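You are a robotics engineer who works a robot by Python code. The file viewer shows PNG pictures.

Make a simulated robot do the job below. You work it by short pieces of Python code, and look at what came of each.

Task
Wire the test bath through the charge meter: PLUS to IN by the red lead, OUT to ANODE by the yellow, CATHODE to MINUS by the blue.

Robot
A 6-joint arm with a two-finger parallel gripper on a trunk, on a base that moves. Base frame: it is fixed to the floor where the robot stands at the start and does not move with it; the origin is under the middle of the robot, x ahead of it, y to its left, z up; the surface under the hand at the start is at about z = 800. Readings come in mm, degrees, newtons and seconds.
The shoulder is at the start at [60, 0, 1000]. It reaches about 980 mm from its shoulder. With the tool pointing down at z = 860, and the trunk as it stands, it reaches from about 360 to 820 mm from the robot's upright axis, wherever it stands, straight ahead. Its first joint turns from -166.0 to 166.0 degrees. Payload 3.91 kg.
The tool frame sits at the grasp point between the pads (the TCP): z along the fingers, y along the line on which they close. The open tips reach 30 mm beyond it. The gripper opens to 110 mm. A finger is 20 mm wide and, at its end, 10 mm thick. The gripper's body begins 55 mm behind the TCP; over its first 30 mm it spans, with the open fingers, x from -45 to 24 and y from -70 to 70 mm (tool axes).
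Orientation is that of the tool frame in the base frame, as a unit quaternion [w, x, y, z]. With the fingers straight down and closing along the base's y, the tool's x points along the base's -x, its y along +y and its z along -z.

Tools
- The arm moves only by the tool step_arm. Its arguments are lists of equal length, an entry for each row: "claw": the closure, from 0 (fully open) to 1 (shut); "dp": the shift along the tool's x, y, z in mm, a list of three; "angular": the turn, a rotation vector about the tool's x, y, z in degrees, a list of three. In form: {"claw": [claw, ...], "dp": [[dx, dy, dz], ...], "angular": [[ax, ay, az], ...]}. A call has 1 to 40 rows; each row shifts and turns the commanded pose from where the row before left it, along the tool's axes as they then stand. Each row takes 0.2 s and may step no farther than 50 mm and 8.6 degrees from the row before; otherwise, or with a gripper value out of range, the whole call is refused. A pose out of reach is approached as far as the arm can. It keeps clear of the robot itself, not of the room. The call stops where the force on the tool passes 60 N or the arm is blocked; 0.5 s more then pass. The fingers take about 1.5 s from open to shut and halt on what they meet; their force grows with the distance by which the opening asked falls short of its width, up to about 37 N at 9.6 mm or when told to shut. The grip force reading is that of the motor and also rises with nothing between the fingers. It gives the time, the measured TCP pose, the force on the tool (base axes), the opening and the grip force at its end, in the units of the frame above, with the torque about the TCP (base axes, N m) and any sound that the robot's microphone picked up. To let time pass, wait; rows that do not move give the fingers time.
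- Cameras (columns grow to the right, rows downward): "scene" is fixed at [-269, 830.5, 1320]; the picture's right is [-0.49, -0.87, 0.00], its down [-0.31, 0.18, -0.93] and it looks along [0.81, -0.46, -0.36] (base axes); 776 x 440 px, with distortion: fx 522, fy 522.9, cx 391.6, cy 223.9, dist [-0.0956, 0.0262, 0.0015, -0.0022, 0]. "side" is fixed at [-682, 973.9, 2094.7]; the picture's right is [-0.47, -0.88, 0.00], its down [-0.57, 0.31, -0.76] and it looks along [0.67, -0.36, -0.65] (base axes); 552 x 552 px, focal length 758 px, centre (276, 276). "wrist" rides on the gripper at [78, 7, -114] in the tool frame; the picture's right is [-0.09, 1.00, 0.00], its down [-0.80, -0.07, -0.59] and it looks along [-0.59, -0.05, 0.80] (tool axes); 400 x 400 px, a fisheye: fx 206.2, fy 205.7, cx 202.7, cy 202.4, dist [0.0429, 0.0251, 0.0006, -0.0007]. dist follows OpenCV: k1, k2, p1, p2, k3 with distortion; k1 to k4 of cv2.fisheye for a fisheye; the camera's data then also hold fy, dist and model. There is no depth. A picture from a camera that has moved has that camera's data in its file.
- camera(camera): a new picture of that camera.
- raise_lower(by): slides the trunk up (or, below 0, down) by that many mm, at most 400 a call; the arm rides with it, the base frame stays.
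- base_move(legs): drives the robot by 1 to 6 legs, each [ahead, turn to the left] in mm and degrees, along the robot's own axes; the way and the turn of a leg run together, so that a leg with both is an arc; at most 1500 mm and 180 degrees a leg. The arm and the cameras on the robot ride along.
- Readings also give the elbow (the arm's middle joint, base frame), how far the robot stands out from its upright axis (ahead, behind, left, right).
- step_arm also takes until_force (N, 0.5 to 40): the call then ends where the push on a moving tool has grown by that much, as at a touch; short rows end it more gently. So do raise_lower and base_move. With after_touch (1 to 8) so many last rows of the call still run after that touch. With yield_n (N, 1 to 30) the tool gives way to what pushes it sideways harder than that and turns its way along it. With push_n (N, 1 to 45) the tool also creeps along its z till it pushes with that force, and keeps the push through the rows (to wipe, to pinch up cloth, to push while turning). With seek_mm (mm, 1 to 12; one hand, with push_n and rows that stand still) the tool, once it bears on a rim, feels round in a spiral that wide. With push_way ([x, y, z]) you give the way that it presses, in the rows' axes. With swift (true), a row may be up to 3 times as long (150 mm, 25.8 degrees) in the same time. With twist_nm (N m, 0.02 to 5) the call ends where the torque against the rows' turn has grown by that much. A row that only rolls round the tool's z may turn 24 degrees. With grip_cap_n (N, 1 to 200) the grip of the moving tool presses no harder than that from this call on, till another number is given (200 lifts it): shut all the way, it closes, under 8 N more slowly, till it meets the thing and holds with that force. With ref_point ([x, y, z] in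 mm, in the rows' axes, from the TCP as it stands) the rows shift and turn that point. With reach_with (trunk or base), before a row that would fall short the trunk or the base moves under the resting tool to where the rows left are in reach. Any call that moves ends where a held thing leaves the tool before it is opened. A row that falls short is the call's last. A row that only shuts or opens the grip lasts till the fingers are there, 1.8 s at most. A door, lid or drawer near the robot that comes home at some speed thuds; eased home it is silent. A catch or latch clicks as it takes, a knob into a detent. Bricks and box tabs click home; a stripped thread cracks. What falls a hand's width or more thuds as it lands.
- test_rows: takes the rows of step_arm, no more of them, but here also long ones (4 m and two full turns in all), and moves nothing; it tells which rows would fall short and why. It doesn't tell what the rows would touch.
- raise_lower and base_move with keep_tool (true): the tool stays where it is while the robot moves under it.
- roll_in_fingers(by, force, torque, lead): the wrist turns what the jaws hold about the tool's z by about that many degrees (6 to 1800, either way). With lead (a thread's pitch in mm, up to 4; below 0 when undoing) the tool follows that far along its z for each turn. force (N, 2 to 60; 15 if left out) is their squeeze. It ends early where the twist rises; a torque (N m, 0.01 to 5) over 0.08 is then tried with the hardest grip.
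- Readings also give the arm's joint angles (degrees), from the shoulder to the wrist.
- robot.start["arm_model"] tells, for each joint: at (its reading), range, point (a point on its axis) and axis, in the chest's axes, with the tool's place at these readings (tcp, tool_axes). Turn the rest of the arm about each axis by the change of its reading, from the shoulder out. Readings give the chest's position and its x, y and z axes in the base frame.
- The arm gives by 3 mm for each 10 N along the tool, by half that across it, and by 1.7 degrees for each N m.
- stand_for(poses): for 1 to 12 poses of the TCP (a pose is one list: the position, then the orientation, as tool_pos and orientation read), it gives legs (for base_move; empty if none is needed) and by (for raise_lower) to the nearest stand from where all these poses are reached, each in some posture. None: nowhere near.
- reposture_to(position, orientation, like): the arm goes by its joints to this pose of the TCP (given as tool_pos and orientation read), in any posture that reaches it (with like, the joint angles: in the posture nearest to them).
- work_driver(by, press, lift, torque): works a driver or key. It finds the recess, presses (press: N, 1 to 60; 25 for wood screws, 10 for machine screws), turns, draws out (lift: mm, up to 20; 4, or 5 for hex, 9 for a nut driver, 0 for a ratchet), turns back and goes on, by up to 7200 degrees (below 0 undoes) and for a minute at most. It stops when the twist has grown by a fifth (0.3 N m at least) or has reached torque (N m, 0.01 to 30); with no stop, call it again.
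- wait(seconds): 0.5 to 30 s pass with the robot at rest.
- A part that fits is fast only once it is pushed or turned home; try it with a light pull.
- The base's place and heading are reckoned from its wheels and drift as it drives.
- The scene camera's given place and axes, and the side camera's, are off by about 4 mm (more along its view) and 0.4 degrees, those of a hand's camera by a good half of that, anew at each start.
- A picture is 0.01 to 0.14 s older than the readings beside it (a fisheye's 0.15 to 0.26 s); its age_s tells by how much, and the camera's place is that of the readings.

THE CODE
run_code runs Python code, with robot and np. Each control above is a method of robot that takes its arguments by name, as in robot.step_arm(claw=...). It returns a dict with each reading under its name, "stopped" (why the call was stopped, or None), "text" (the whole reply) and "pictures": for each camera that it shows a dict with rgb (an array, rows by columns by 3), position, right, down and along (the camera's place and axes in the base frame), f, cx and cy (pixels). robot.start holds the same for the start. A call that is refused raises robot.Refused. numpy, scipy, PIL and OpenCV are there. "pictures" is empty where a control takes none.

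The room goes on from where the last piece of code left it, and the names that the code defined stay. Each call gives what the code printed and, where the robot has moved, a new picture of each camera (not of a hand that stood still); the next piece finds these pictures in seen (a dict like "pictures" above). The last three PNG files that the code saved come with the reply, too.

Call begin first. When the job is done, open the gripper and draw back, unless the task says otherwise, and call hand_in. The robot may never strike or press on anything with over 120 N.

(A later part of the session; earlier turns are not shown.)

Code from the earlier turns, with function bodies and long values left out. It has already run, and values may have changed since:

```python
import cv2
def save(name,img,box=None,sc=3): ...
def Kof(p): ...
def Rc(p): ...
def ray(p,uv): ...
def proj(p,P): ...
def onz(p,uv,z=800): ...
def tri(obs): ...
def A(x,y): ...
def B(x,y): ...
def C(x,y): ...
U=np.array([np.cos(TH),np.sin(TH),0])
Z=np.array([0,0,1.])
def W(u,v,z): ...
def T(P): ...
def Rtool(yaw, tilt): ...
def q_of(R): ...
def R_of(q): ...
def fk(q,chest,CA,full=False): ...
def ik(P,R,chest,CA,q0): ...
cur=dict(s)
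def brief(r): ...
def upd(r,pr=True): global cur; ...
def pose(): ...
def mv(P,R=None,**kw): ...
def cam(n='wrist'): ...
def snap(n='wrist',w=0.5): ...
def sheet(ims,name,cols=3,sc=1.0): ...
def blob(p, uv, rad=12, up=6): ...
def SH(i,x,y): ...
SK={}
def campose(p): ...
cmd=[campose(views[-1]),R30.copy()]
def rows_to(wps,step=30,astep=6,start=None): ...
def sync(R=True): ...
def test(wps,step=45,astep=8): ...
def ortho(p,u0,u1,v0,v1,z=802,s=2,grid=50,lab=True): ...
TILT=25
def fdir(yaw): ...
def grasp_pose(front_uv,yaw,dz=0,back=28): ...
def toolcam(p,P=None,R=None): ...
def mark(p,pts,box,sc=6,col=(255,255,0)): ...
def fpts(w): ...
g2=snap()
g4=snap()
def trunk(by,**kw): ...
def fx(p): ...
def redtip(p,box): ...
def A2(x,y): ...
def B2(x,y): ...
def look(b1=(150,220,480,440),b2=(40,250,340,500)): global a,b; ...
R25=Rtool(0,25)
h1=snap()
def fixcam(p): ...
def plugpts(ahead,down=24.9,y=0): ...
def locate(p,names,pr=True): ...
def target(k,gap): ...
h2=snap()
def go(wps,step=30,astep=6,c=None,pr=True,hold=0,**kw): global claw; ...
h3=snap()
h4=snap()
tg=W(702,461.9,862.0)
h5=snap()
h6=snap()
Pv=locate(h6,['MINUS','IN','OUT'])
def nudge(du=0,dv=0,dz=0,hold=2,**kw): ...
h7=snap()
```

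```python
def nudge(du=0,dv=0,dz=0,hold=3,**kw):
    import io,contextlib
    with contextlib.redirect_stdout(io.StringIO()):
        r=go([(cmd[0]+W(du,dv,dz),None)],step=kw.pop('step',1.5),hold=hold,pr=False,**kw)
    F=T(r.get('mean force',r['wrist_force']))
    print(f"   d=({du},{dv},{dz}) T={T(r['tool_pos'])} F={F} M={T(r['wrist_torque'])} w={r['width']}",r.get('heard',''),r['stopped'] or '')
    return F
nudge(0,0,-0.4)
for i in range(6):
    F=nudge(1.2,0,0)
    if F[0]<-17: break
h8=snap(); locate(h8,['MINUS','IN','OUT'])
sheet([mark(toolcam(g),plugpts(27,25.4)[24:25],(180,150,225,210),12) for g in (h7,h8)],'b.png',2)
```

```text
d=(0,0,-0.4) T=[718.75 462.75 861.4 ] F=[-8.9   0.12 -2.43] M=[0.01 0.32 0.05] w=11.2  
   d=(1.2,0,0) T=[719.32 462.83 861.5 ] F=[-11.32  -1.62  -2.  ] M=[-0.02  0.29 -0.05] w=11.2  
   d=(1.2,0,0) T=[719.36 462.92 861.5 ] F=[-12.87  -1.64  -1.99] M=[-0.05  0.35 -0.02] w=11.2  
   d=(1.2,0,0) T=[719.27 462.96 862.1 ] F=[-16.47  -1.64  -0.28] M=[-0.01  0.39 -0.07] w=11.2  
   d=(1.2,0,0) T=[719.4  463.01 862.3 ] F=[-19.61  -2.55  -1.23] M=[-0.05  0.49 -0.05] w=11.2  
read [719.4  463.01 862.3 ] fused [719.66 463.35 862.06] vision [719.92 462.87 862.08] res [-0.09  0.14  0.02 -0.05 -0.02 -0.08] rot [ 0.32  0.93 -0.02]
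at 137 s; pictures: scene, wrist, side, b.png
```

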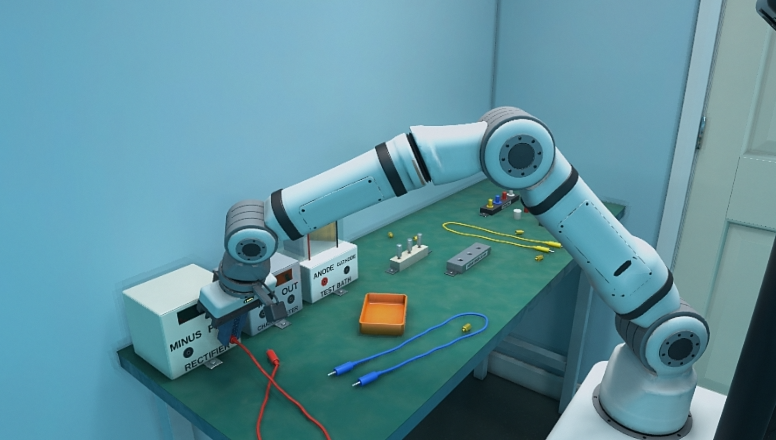

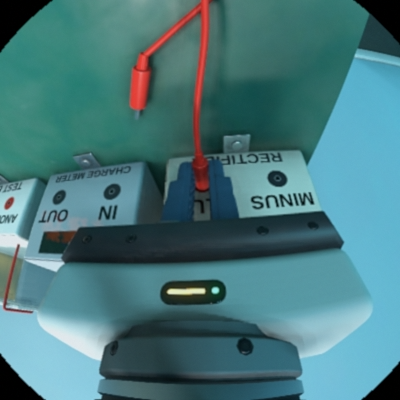

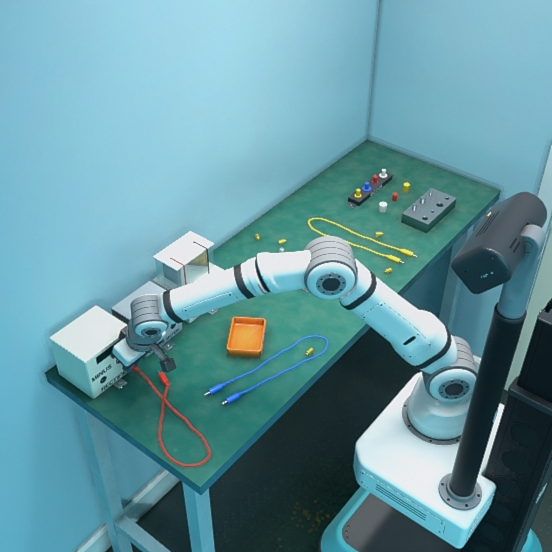

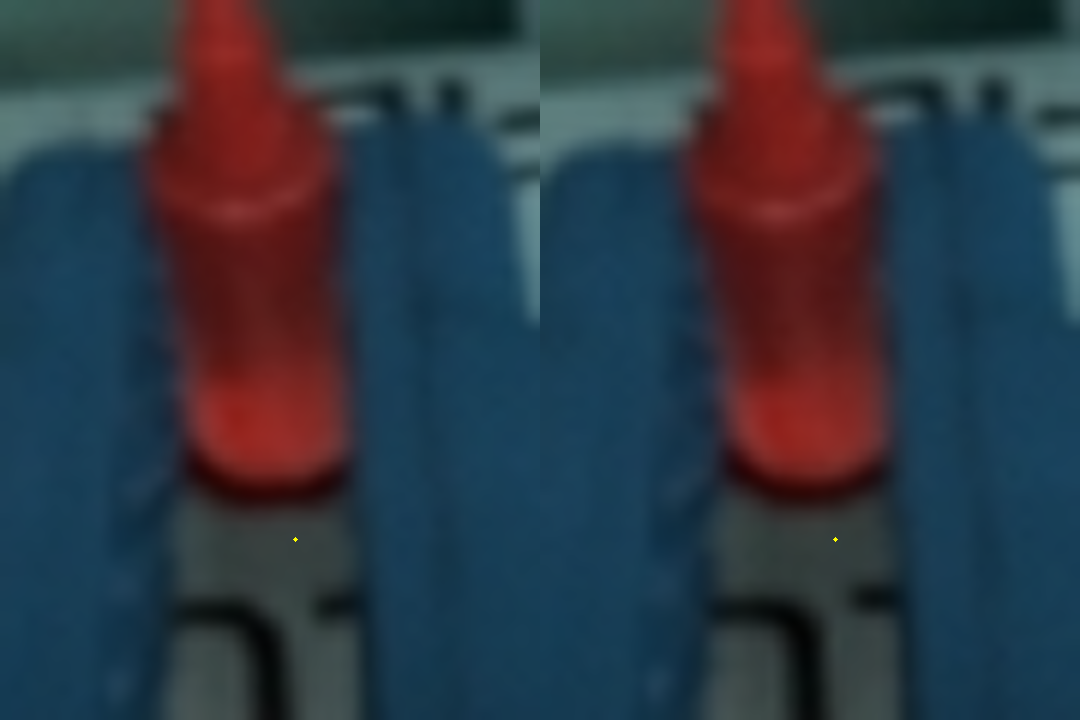

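```python
F=nudge(-6,-0.2,0)
for i in range(4):
    if F[0]>2.0: break
    F=nudge(-0.8,0,0)
hp=snap(); locate(hp,['MINUS','IN','OUT'])
F=nudge(6,0,0)
F=nudge(-4.3,0,0)
go([(cmd[0],None)],c=0.72,hold=2)
h9=snap(); print(brief(cur))
go([(cmd[0]+Z*45-U*25,None)],step=8)
h10=snap()
sheet([g['rgb'][130:215,165:245] for g in (hp,h9,h10)],'c.png',3,7)
look((180,280,330,400),(90,320,220,430))
```

```text
d=(-6,-0.2,0) T=[719.1  462.82 862.  ] F=[-7.42 -0.3  -2.26] M=[ 0.    0.26 -0.01] w=11.2  
   d=(-0.8,0,0) T=[719.01 462.86 861.8 ] F=[-4.37 -0.33 -2.79] M=[0.01 0.15 0.03] w=11.2  
   d=(-0.8,0,0) T=[718.97 462.76 861.8 ] F=[-2.76  1.22 -2.61] M=[0.05 0.16 0.01] w=11.2  
   d=(-0.8,0,0) T=[718.88 462.8  861.6 ] F=[-1.21 -0.77 -0.23] M=[-0.01  0.06 -0.02] w=11.2  
   d=(-0.8,0,0) T=[719.12 461.83 860.8 ] F=[2.51 1.62 0.27] M=[ 0.03 -0.13  0.08] w=11.2  
read [719.12 461.83 860.8 ] fused [719.07 461.78 861.09] vision [719.42 462.56 861.09] res [ 0.06  0.16  0.04 -0.05  0.07 -0.11] rot [ 0.04 -0.4  -0.02]
   d=(6,0,0) T=[719.46 462.12 861.3 ] F=[-10.95  -2.82  -0.65] M=[-0.06  0.21 -0.04] w=11.2  
   d=(-4.3,0,0) T=[719.2  462.02 861.1 ] F=[-2.4  -1.4  -1.82] M=[-0.07  0.12 -0.03] w=11.2  
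t=146.8 T=[720.48 463.75 862.2 ] F=[ 0.16 -0.39 -0.2 ] w=31.0 g=0.1 j=[-40.7, 37.2, 0.0, 77.0, -21.9, 48.7, 53.3] chest=[102.85  52.92 869.2 ] stop=None err [-0.34  1.92  1.4 ] [ 0.23  0.07 -0.08]
   >> ['mean force: [-0.45, -0.63, -0.23]']
t=147.3 T=[720.48 463.75 862.2 ] F=[-0.26 -0.11 -0.2 ] w=31.0 g=0.0 j=[-40.7, 37.2, 0.0, 77.0, -21.9, 48.7, 53.3] chest=[102.85  52.92 869.2 ] stop=None
t=149.1 T=[694.01 464.88 907.2 ] F=[-0.44 -1.55 -0.2 ] w=31.0 g=0.0 j=[-42.3, 32.4, 0.0, 78.1, -21.3, 52.7, 53.3] chest=[102.89  53.01 869.1 ] stop=None err [-1.8   3.05  1.4 ] [ 0.23  0.07 -0.08]
at 150 s; pictures: scene, wrist, side, c.png, a.png, b.png
```

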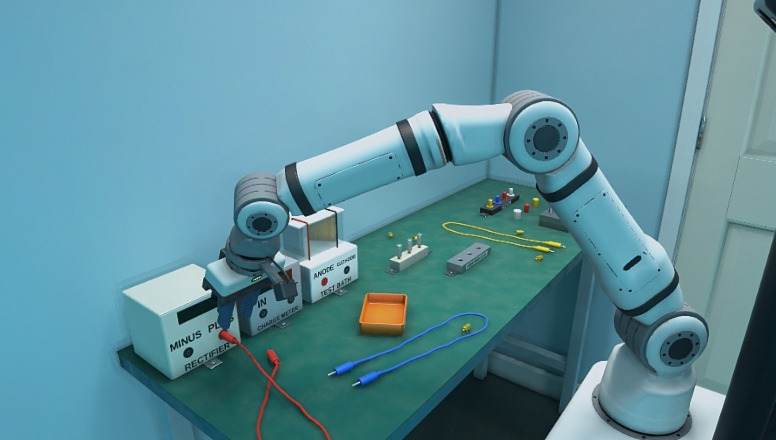

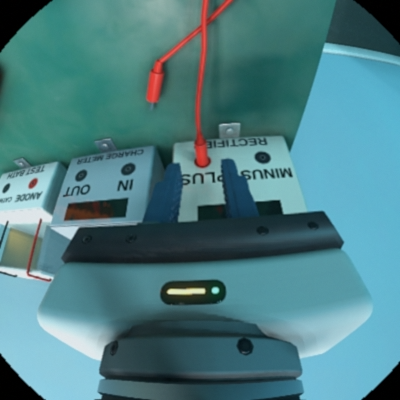

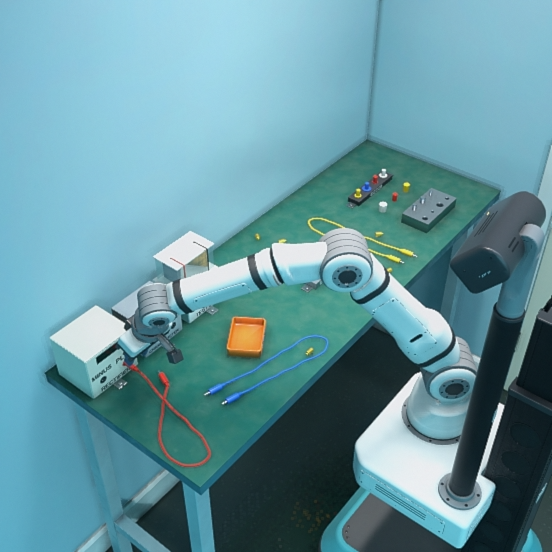

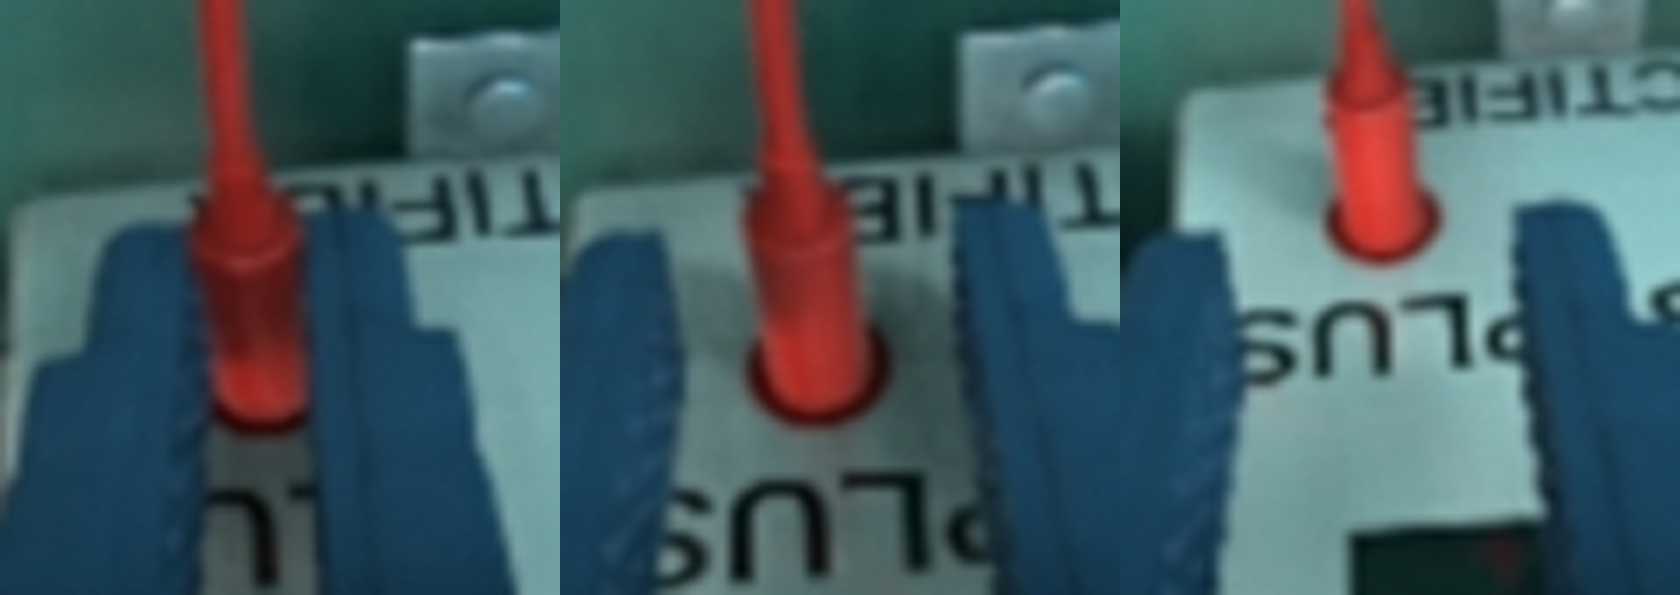

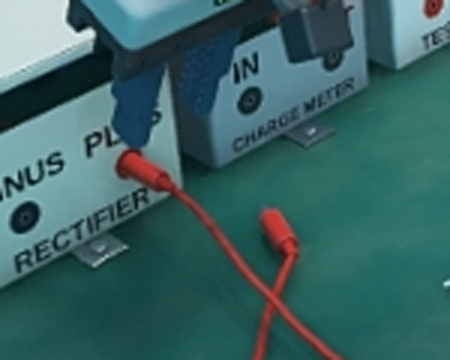

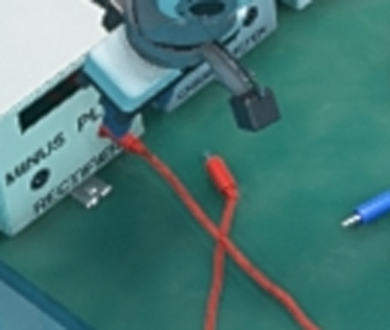

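```python
P,R=grasp_pose((683.5,421),-19.5,35,back=28.5)
go([(W(665,440,910),R),(P,R)],c=0.75,step=15,hold=1)
g5=snap()
def plugworld(front,yaw,z=806):
    f=fdir(yaw);l=np.cross(Z,f);F=W(front[0],front[1],z);pts=[]
    for d,r in [(-31,6),(0,6),(14,1.5)]:
        for t in np.linspace(0,2*np.pi,14,endpoint=False): pts.append(F+f*d+r*(np.cos(t)*Z+np.sin(t)*l))
    return np.array(pts)
def showplug(p,front,yaw,name='a.png',rad=45):
    q=fixcam(p); c=proj(q,W(front[0],front[1],806)-fdir(yaw)*12).astype(int)
    box=(max(c[0]-rad,0),max(c[1]-rad,0),c[0]+rad,c[1]+rad)
    i1=mark(q,plugworld(front,yaw),box,8,(255,255,255))
    cu,cv_=np.round(np.array(front)/10)*10
    i2=ortho(q,cu-50,cu+40,cv_-45,cv_+45,z=806,s=8,grid=10)
    i1=cv2.resize(i1,(i2.shape[1],i2.shape[0]))
    sheet([i1,i2],name,2)
showplug(g5,(683.5,421),-19.5)
```

```text
t=151.4 T=[653.92 432.36 866.9 ] F=[-1.06 -0.2  -0.4 ] w=27.9 g=0.1 j=[-44.4, 30.4, 0.0, 87.9, -28.3, 53.8, 79.9] chest=[102.85  52.92 869.2 ] stop=None err [-2.71  1.85 -0.2 ] [ 0.03 -0.07  0.32]
at 152 s; pictures: scene, wrist, side, a.png
```

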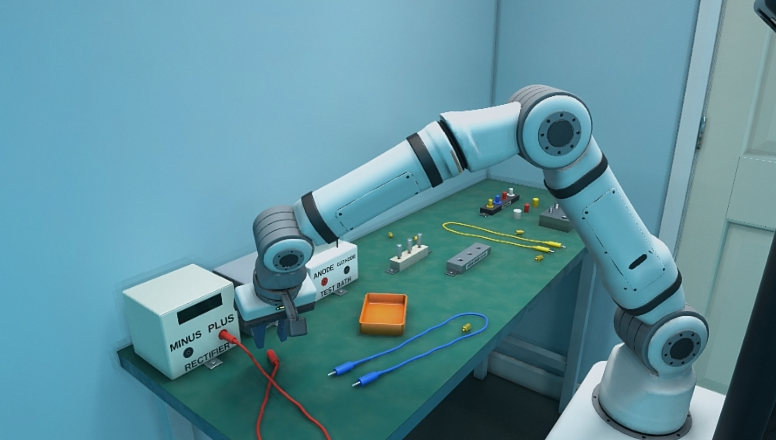

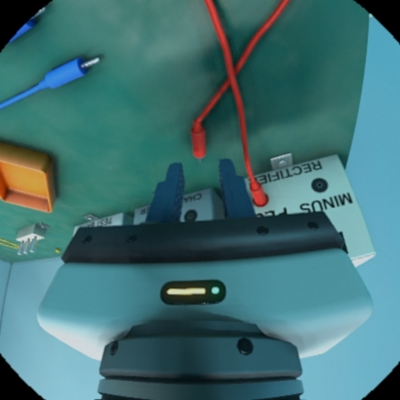

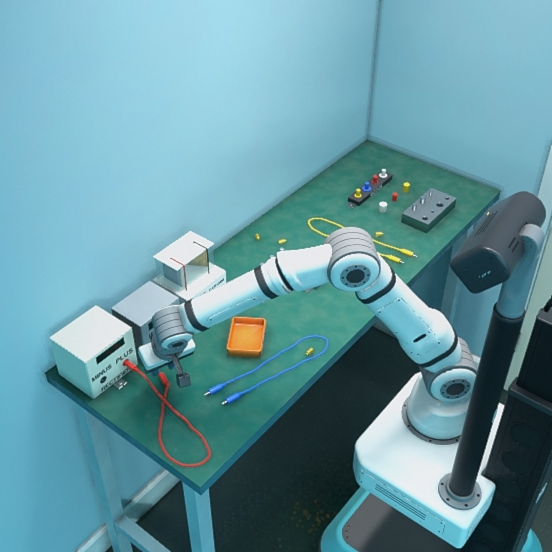

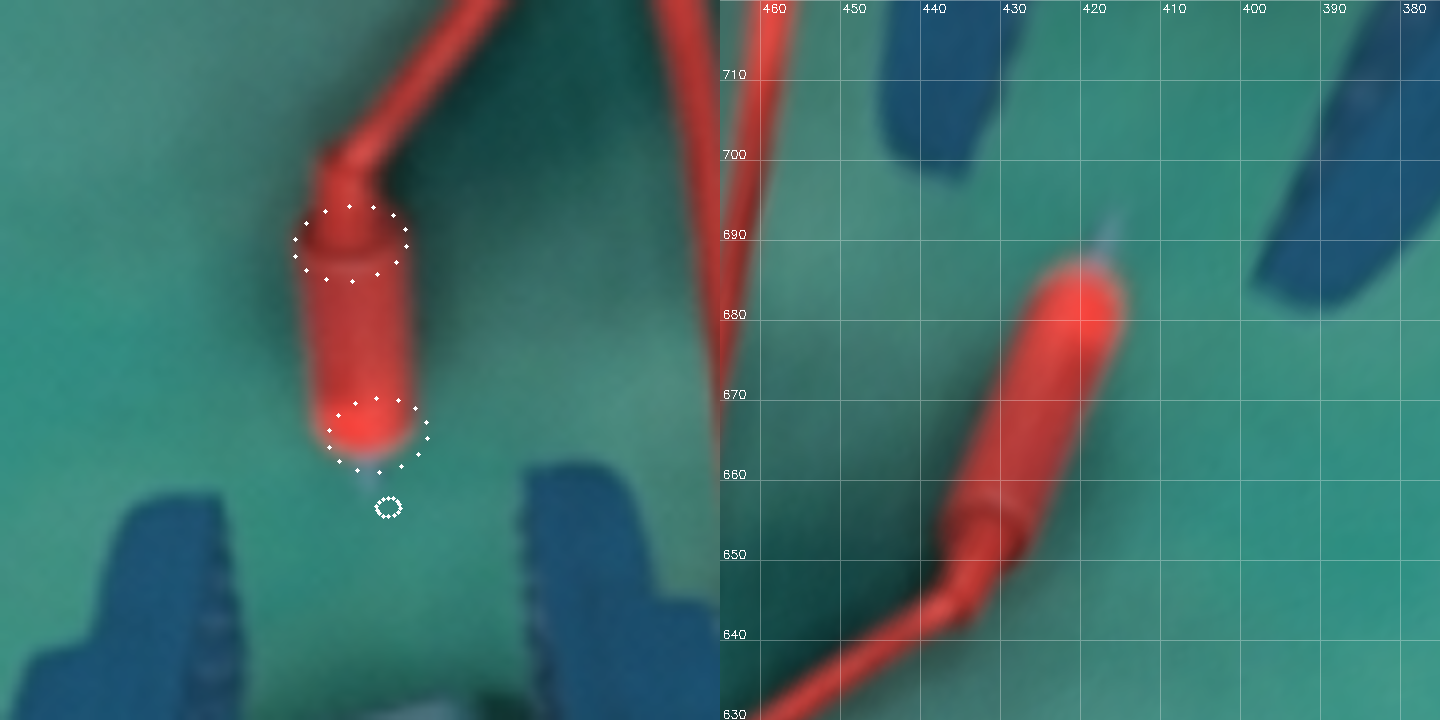

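```python
def descend(p,sil,yaw,back=35.0):
    q=fixcam(p); off=q['Pf']-cmd[0]
    cmd[0]=q['Pf'].copy()
    P=W(sil[0],sil[1],838)-fdir(yaw)*back; R=Rtool(yaw,TILT)
    go([(P+Z*12,R),(P,R)],step=8)
    r=go([(P-Z*11,R)],step=1.5,until_force=2.5)
    g=snap(); print(brief(cur)); return g
g6=descend(g5,(687.7,418.7),-21)
sheet([g['rgb'][120:230,160:250] for g in(g2,g6)],'a.png',2,7)
```

```text
t=153.3 T=[655.65 429.78 837.8 ] F=[ 0.04 -0.67  0.7 ] w=27.9 g=0.1 j=[-44.3, 32.3, 0.0, 89.5, -29.6, 51.4, 83.3] chest=[102.85  52.92 869.2 ] stop=None err [ 0.63 -1.46 -0.2 ] [ 0.14 -0.07  0.21]
t=155.5 T=[656.34 430.9  831.7 ] F=[-0.58 -0.08  1.2 ] w=27.9 g=0.2 j=[-44.3, 32.9, 0.0, 89.7, -30.0, 50.7, 83.8] chest=[102.85  52.92 869.1 ] stop=stopped in row 8: the force on the tool changed by as much as was asked; the commanded pose now lies on the row's line, as far along as the tool got err [ 1.32 -0.34  4.7 ] [ 0.14 -0.07  0.21]
   (synced)
t=156.0 T=[656.34 430.9  831.7 ] F=[-0.44 -0.79  0.9 ] w=27.9 g=0.2 j=[-44.3, 32.9, 0.0, 89.7, -30.0, 50.7, 83.8] chest=[102.85  52.92 869.2 ] stop=None
at 156 s; pictures: scene, wrist, side, a.png
```

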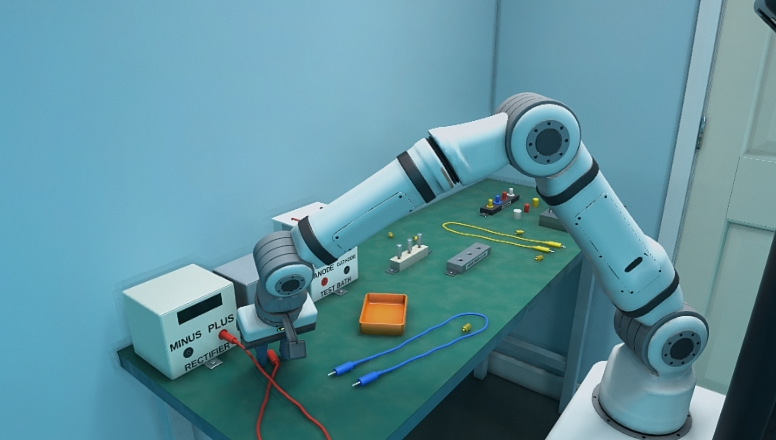

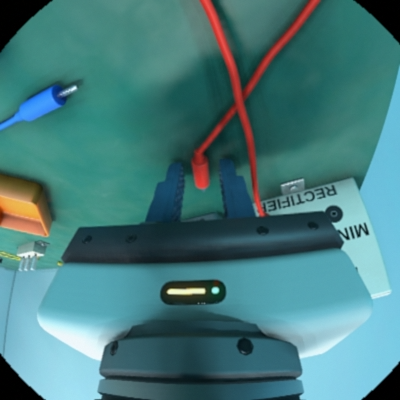

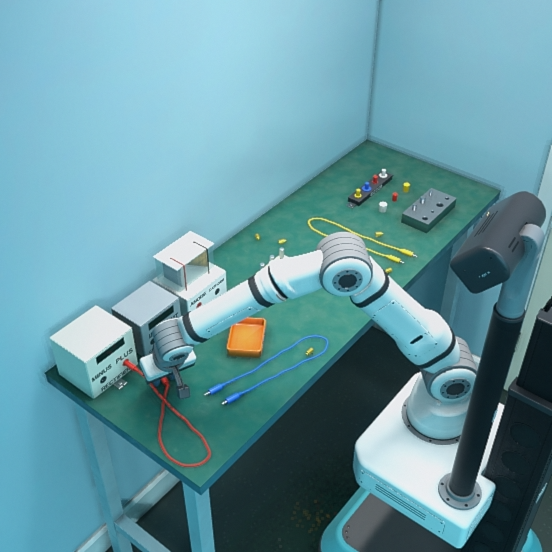

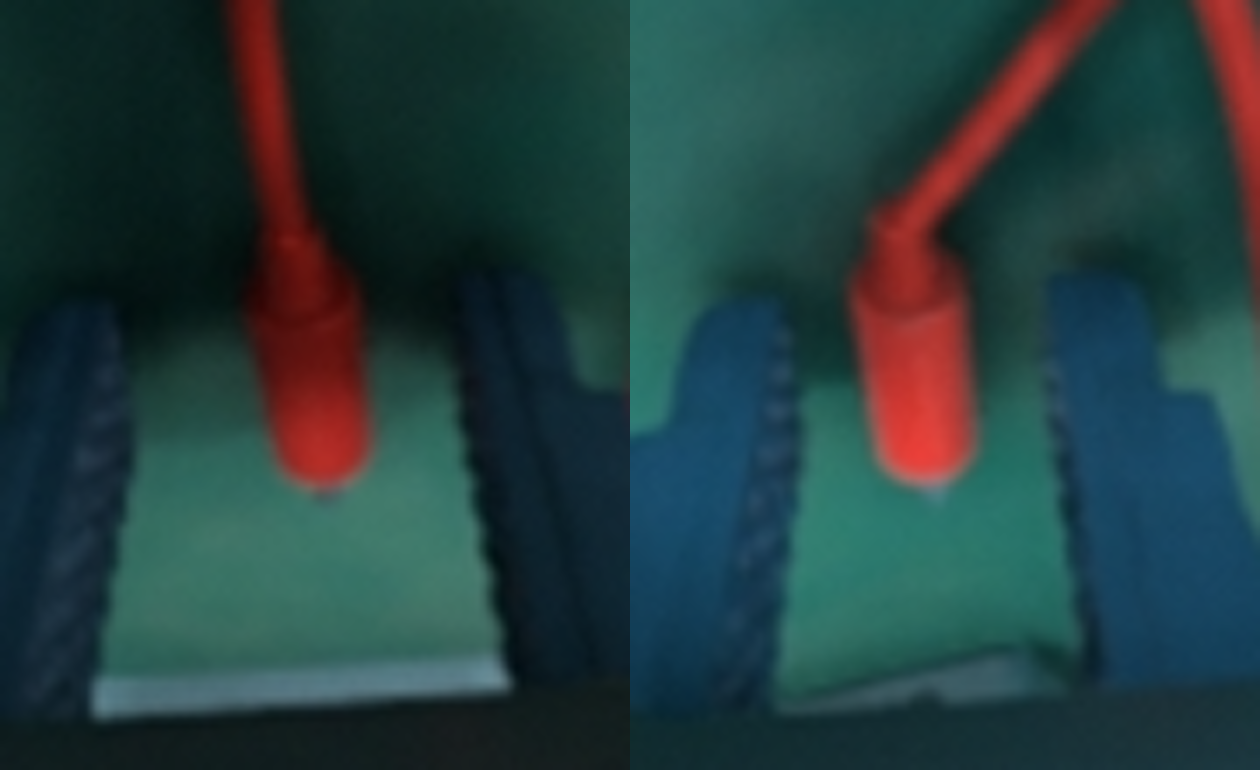

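```python
def grip():
    go([(cmd[0]+Z*0.7,None)],pr=False)
    go([(cmd[0],None)],c=1.0,hold=2)
    return snap()
g7=grip()
go([(cmd[0]+Z*32,None)],step=8)
def aim(k,gap): return SK[k]+W(-44.6-gap,0.9,28.0)
def align(k,names,gap=5):
    for i in range(3):
        h=snap(); Pv=locate(h,names); d=aim(k,gap)-Pv; print('   to go',T(d))
        if abs(T(d)[1])<0.45 and abs(d[2])<0.45 and abs(T(d)[0])<1.5: break
        if i<2: go([(cmd[0]+d,None)],step=4,hold=2,pr=False)
    return h
go([(aim('IN',20),R25),(aim('IN',8),R25)],step=8)
h=align('IN',['MINUS','OUT','ANODE','CATH'])
sheet([g['rgb'][140:215,175:230] for g in(h5,g7,h)],'a.png',3,10)
```

```text
t=157.8 T=[656.44 432.16 832.4 ] F=[0.05 0.63 0.  ] w=11.0 g=37.3 j=[-44.3, 32.9, 0.0, 89.7, -29.9, 50.7, 83.7] chest=[102.85  52.92 869.2 ] stop=None err [ 0.1   1.26 -0.  ] [ 0.14 -0.07  0.21]
   >> ['mean force: [-0.22, 0.08, 0.09]']
t=159.6 T=[655.77 430.06 863.3 ] F=[-0.26 -0.11  0.  ] w=11.0 g=37.1 j=[-44.3, 30.8, 0.0, 87.8, -28.4, 54.1, 81.3] chest=[102.85  52.92 869.2 ] stop=None err [-0.57 -0.84 -1.1 ] [ 0.14 -0.07  0.21]
t=162.1 T=[696.54 376.9  862.  ] F=[ 0.41 -0.06 -0.9 ] w=11.0 g=37.2 j=[-35.4, 27.4, 0.0, 93.9, -22.5, 40.5, 51.0] chest=[102.85  52.92 869.2 ] stop=None err [-1.16 -0.2   0.33] [0.06 0.12 0.3 ]
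read [696.45 376.94 861.9 ] fused [697.05 376.15 861.5 ] vision [697.92 376.39 862.08] res [-0.09  0.04  0.11 -0.11  0.05  0.08 -0.03  0.23] rot [0.16 0.15 0.28]
   to go [ 2.78  0.71 -0.41]
   >> ['mean force: [0.06, -0.03, -0.31]']
read [701.05 378.57 860.9 ] fused [700.66 377.12 861.05] vision [700.75 377.29 861.11] res [-0.02  0.09  0.07 -0.14  0.05 -0.06 -0.1   0.15] rot [0.2  0.17 0.26]
   to go [-0.05 -0.19  0.57]
   >> ['mean force: [-0.11, 0.05, -0.11]']
read [699.67 377.64 861.7 ] fused [700.08 376.77 861.65] vision [700.11 376.85 861.8 ] res [ 0.    0.05  0.02 -0.09  0.05 -0.07 -0.07  0.18] rot [0.2  0.16 0.29]
   to go [ 0.59  0.25 -0.13]
at 165 s; pictures: scene, wrist, side, a.png
```

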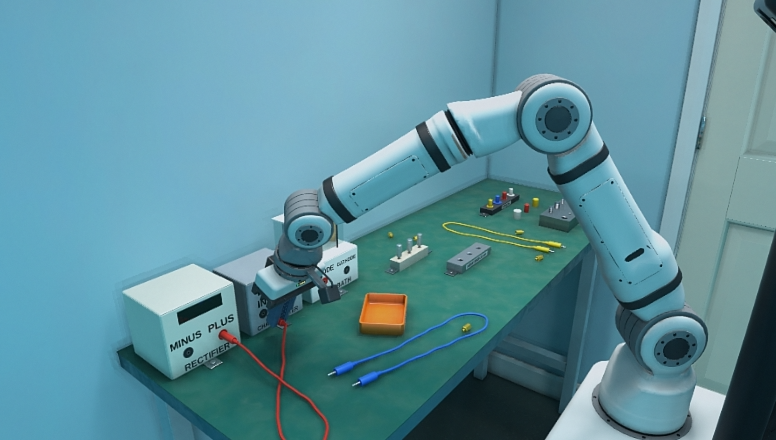

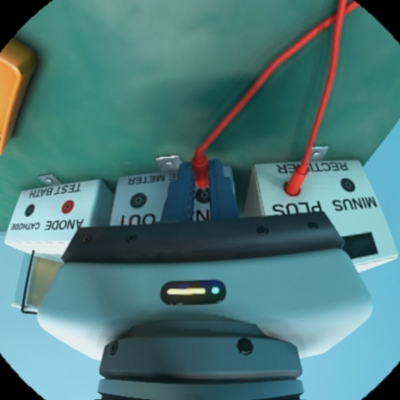

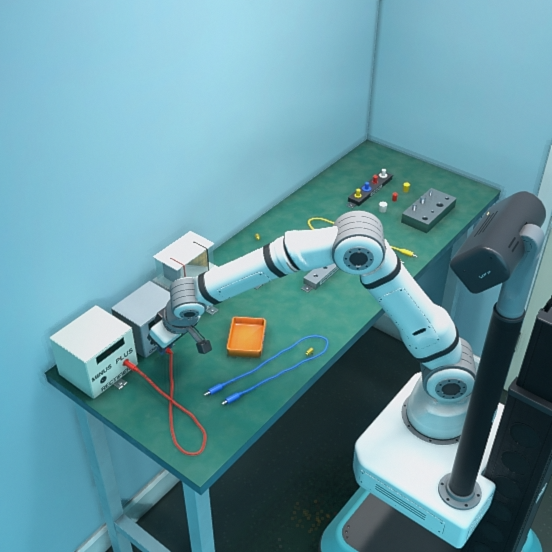

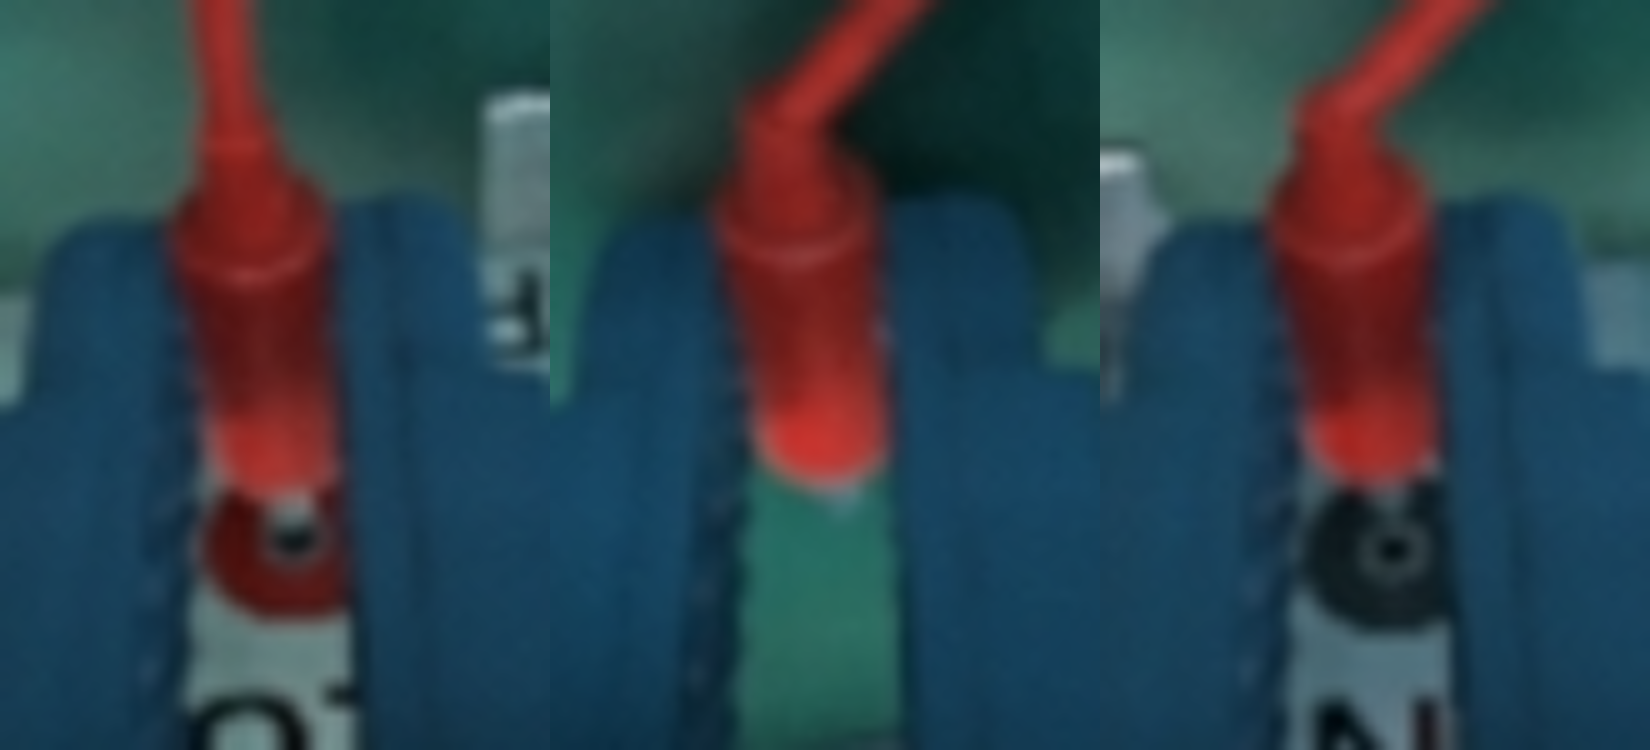

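```python
def enter(k,names,dz=0,dv=0):
    if dz or dv: go([(cmd[0]+W(0,dv,dz),None)],hold=1,pr=False)
    go([(cmd[0]+U*20,None)],step=1,until_force=5)
    h=snap(); print(brief(cur),T(cur['wrist_torque'])); Pv=locate(h,names)
    print('depth past contact',T(Pv-aim(k,0)))
    return h
h=enter('IN',['MINUS','OUT','ANODE','CATH'],dz=0.3,dv=0.2)
save('a.png',h['rgb'],(165,130,245,215),9)
```

```text
t=169.3 T=[714.19 376.25 861.7 ] F=[2.64 0.07 0.9 ] w=11.0 g=37.2 j=[-34.6, 29.1, 0.0, 90.9, -21.6, 41.6, 49.3] chest=[103.08  52.93 869.2 ] stop=stopped in row 16: the force on the tool changed by as much as was asked; the commanded pose now lies on the row's line, as far along as the tool got err [-6.23 -1.57 -0.44] [0.39 0.31 0.36]
   (synced)
t=169.8 T=[713.85 375.96 861.4 ] F=[ 1.11 -1.99  0.7 ] w=11.0 g=37.3 j=[-34.6, 28.9, 0.0, 91.4, -22.1, 40.7, 49.5] chest=[102.91  52.79 869.2 ] stop=None [-0.03 -0.07 -0.1 ]
read [713.85 375.96 861.4 ] fused [713.8  376.58 861.19] vision [713.64 376.34 861.79] res [-0.08 -0.22  0.17 -0.07 -0.03  0.07 -0.23  0.39] rot [ 0.06 -0.22  0.15]
depth past contact [ 7.95 -0.76  0.11]
at 170 s; pictures: scene, wrist, side, a.png
```

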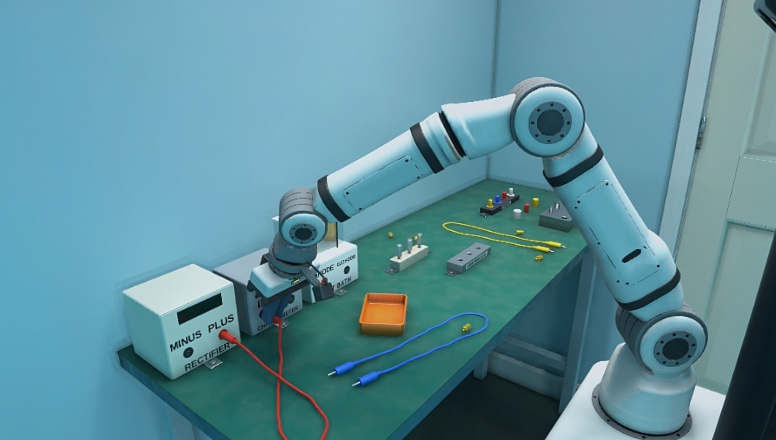

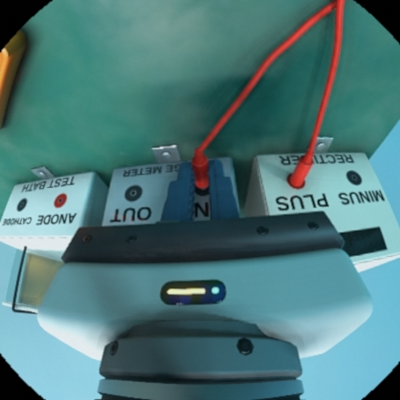

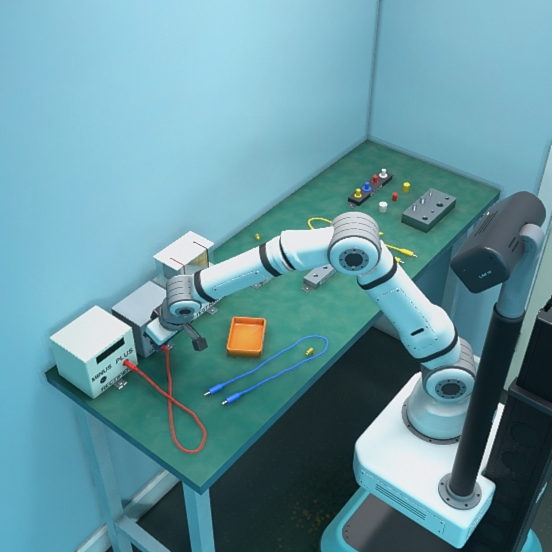

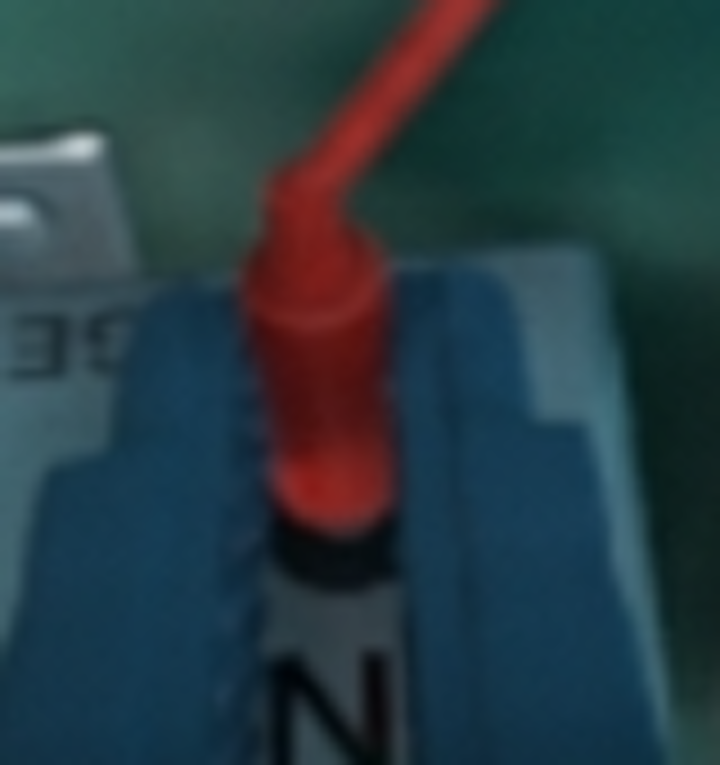

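```python
def nudge(du=0,dv=0,dz=0,hold=3,**kw):
    import io,contextlib
    with contextlib.redirect_stdout(io.StringIO()):
        r=go([(cmd[0]+W(du,dv,dz),None)],step=kw.pop('step',1.5),hold=hold,pr=False,**kw)
    F=T(r.get('mean force',r['wrist_force']))
    hd=[l for l in r['text'].split('\n') if l.startswith('heard')]
    print(f"   d=({du:.1f},{dv:.1f},{dz:.1f}) T={T(r['tool_pos'])} F={F} w={r['width']}",hd or '',r['stopped'] or '')
    return F
def seat(k,names,fmax=18):
    F=T(cur['wrist_force'])
    for i in range(16):
        F=nudge(1.5,float(np.clip(F[1]*0.12,-.4,.4)),float(np.clip(F[2]*0.1,-.3,.3)))
        if F[0]<-fmax: break
    h=snap(); Pv=locate(h,names); print('depth past contact',T(Pv-aim(k,0)))
    return h,F
def pulltest(k,names,F):
    F=nudge(F[0]/2.7,0,0)
    for i in range(6):
        if F[0]>2.0: break
        F=nudge(-0.8,0,0)
    h=snap(); Pv=locate(h,names); print('under pull: depth',T(Pv-aim(k,0)))
    F=nudge(6.5,0,0); F=nudge(-4.8,0,0)
    return h
N=['MINUS','OUT','ANODE','CATH']
hs,F=seat('IN',N)
sheet([g['rgb'][140:215,175:230] for g in(h8,hs)],'a.png',2,10)
```

```text
d=(1.5,-0.2,0.1) T=[714.02 376.11 861.5 ] F=[-2.11 -1.75  1.  ] w=11.0  
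   d=(1.5,-0.2,0.1) T=[714.35 376.62 862.4 ] F=[-3.33 -0.66 -1.03] w=11.0  
   d=(1.5,-0.1,-0.1) T=[716.8  377.54 861.5 ] F=[-5.83  0.51 -0.12] w=11.0  
   d=(1.5,0.1,-0.0) T=[717.34 377.53 861.6 ] F=[-7.44  0.32 -0.33] w=11.0  
   d=(1.5,0.0,-0.0) T=[716.35 376.75 862.1 ] F=[-9.48  0.69 -1.9 ] w=11.0  
   d=(1.5,0.1,-0.2) T=[717.89 375.77 861.4 ] F=[-12.08  -0.48  -0.18] w=11.0  
   d=(1.5,-0.1,-0.0) T=[720.24 376.18 863.1 ] F=[-8.91 -1.67  0.24] w=11.0  
   d=(1.5,-0.2,0.0) T=[720.87 377.66 861.1 ] F=[-8.65 -0.25 -0.87] w=11.0 ['heard: snap'] 
   d=(1.5,-0.0,-0.1) T=[721.09 377.67 861.1 ] F=[-12.87  -0.45   0.93] w=11.0  
   d=(1.5,-0.1,0.1) T=[721.22 377.72 861.3 ] F=[-16.48  -0.37  -0.83] w=11.0  
   d=(1.5,-0.0,-0.1) T=[721.31 377.68 861.4 ] F=[-20.49  -0.7   -1.29] w=11.0  
read [721.31 377.68 861.4 ] fused [721.5  377.28 861.27] vision [722.08 376.58 862.49] res [-0.09  0.33  0.06  0.05 -0.04 -0.16 -0.18  0.04] rot [ 0.24  1.11 -0.  ]
depth past contact [16.39 -0.52  0.82]
at 182 s; pictures: scene, wrist, side, a.png
```

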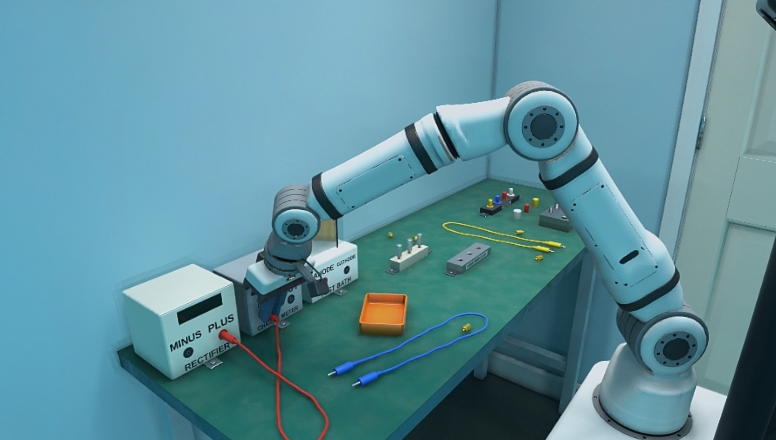

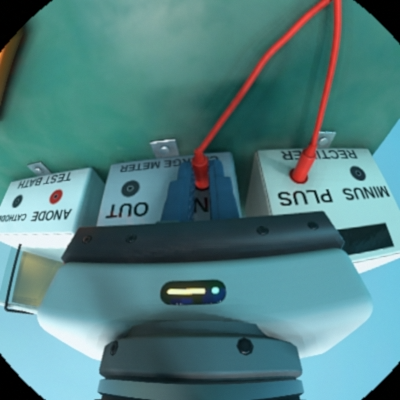

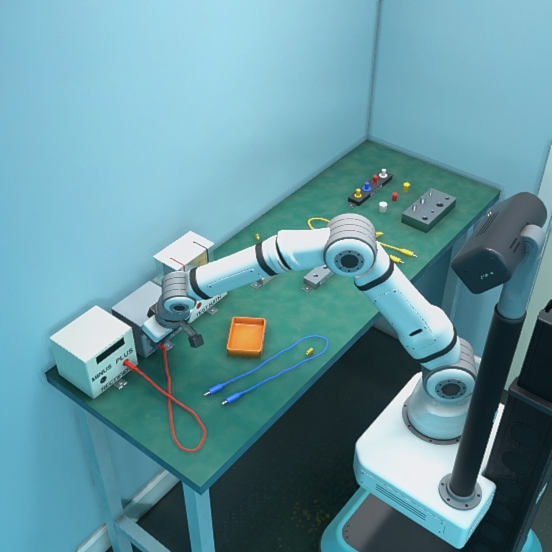

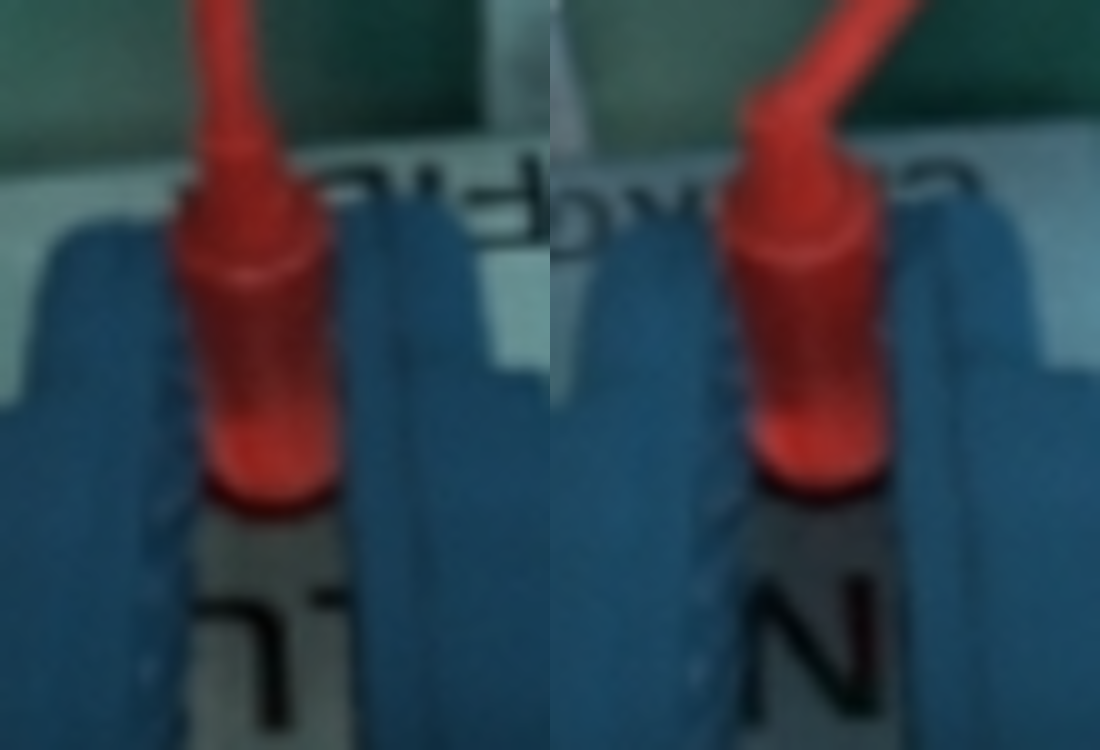

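```python
hp=pulltest('IN',N,F)
def release():
    go([(cmd[0],None)],c=0.74,hold=2,pr=False)
    h=snap()
    go([(cmd[0]+Z*45-U*25,None)],step=8)
    return h,snap()
h9,h10=release()
sheet([g['rgb'][130:215,165:245] for g in (hp,h9,h10)],'c.png',3,7)
sv=[]
for (u,v) in [(600,400),(560,180)]:
    go([(W(u,v,1040),Rtool(0,0))],step=30); sv.append(snap())
sheet([ortho(fixcam(p),390,770,-60,600,s=1.5) for p in sv],'a.png',1)
```

```text
d=(-7.6,0.0,0.0) T=[720.96 377.62 860.8 ] F=[-3.89  0.85  0.12] w=11.0  
   d=(-0.8,0.0,0.0) T=[720.83 377.56 860.7 ] F=[-0.9  -0.05  0.71] w=11.0  
   d=(-0.8,0.0,0.0) T=[720.83 377.56 860.7 ] F=[-0.52 -0.38  0.52] w=11.0  
   d=(-0.8,0.0,0.0) T=[720.74 377.6  860.6 ] F=[ 3.15 -0.31  0.05] w=11.0  
read [720.74 377.6  860.6 ] fused [720.9  376.59 860.98] vision [721.4  376.55 861.66] res [-0.04  0.2   0.06 -0.04  0.   -0.09 -0.08  0.1 ] rot [ 0.1  -0.29  0.16]
under pull: depth [15.71 -0.55 -0.01]
   d=(6.5,0.0,0.0) T=[721.14 377.54 861.1 ] F=[-14.48   1.21   1.03] w=11.0  
   d=(-4.8,0.0,0.0) T=[720.96 377.62 860.8 ] F=[-3.92  0.05  0.14] w=11.0  
   >> ['mean force: [-0.95, -0.09, 0.06]']
t=194.2 T=[696.15 375.98 907.5 ] F=[ 0.12  0.28 -0.2 ] w=28.9 g=0.2 j=[-35.4, 24.7, 0.0, 90.8, -20.2, 45.7, 47.6] chest=[102.6   53.35 869.2 ] stop=None err [-1.29 -1.62  1.9 ] [0.01 0.13 0.08]
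t=196.4 T=[ 600.16  400.65 1041.2 ] F=[-0.1 -0.5 -0.3] w=28.9 g=0.1 j=[-38.1, 22.3, 0.0, 70.2, -0.3, 87.5, 38.5] chest=[102.73  53.4  869.1 ] stop=None err [0.16 0.65 1.2 ] [ 0.38 -0.16  0.27]
t=199.0 T=[ 557.81  180.6  1039.7 ] F=[-0.55  0.23 -0.5 ] w=28.9 g=0.1 j=[-17.4, 0.9, 0.0, 98.6, -0.1, 80.3, 17.8] chest=[102.73  53.4  869.1 ] stop=None err [-2.19  0.6  -0.3 ] [ 0.14 -0.09  0.16]
at 200 s; pictures: scene, wrist, side, c.png, a.png
```

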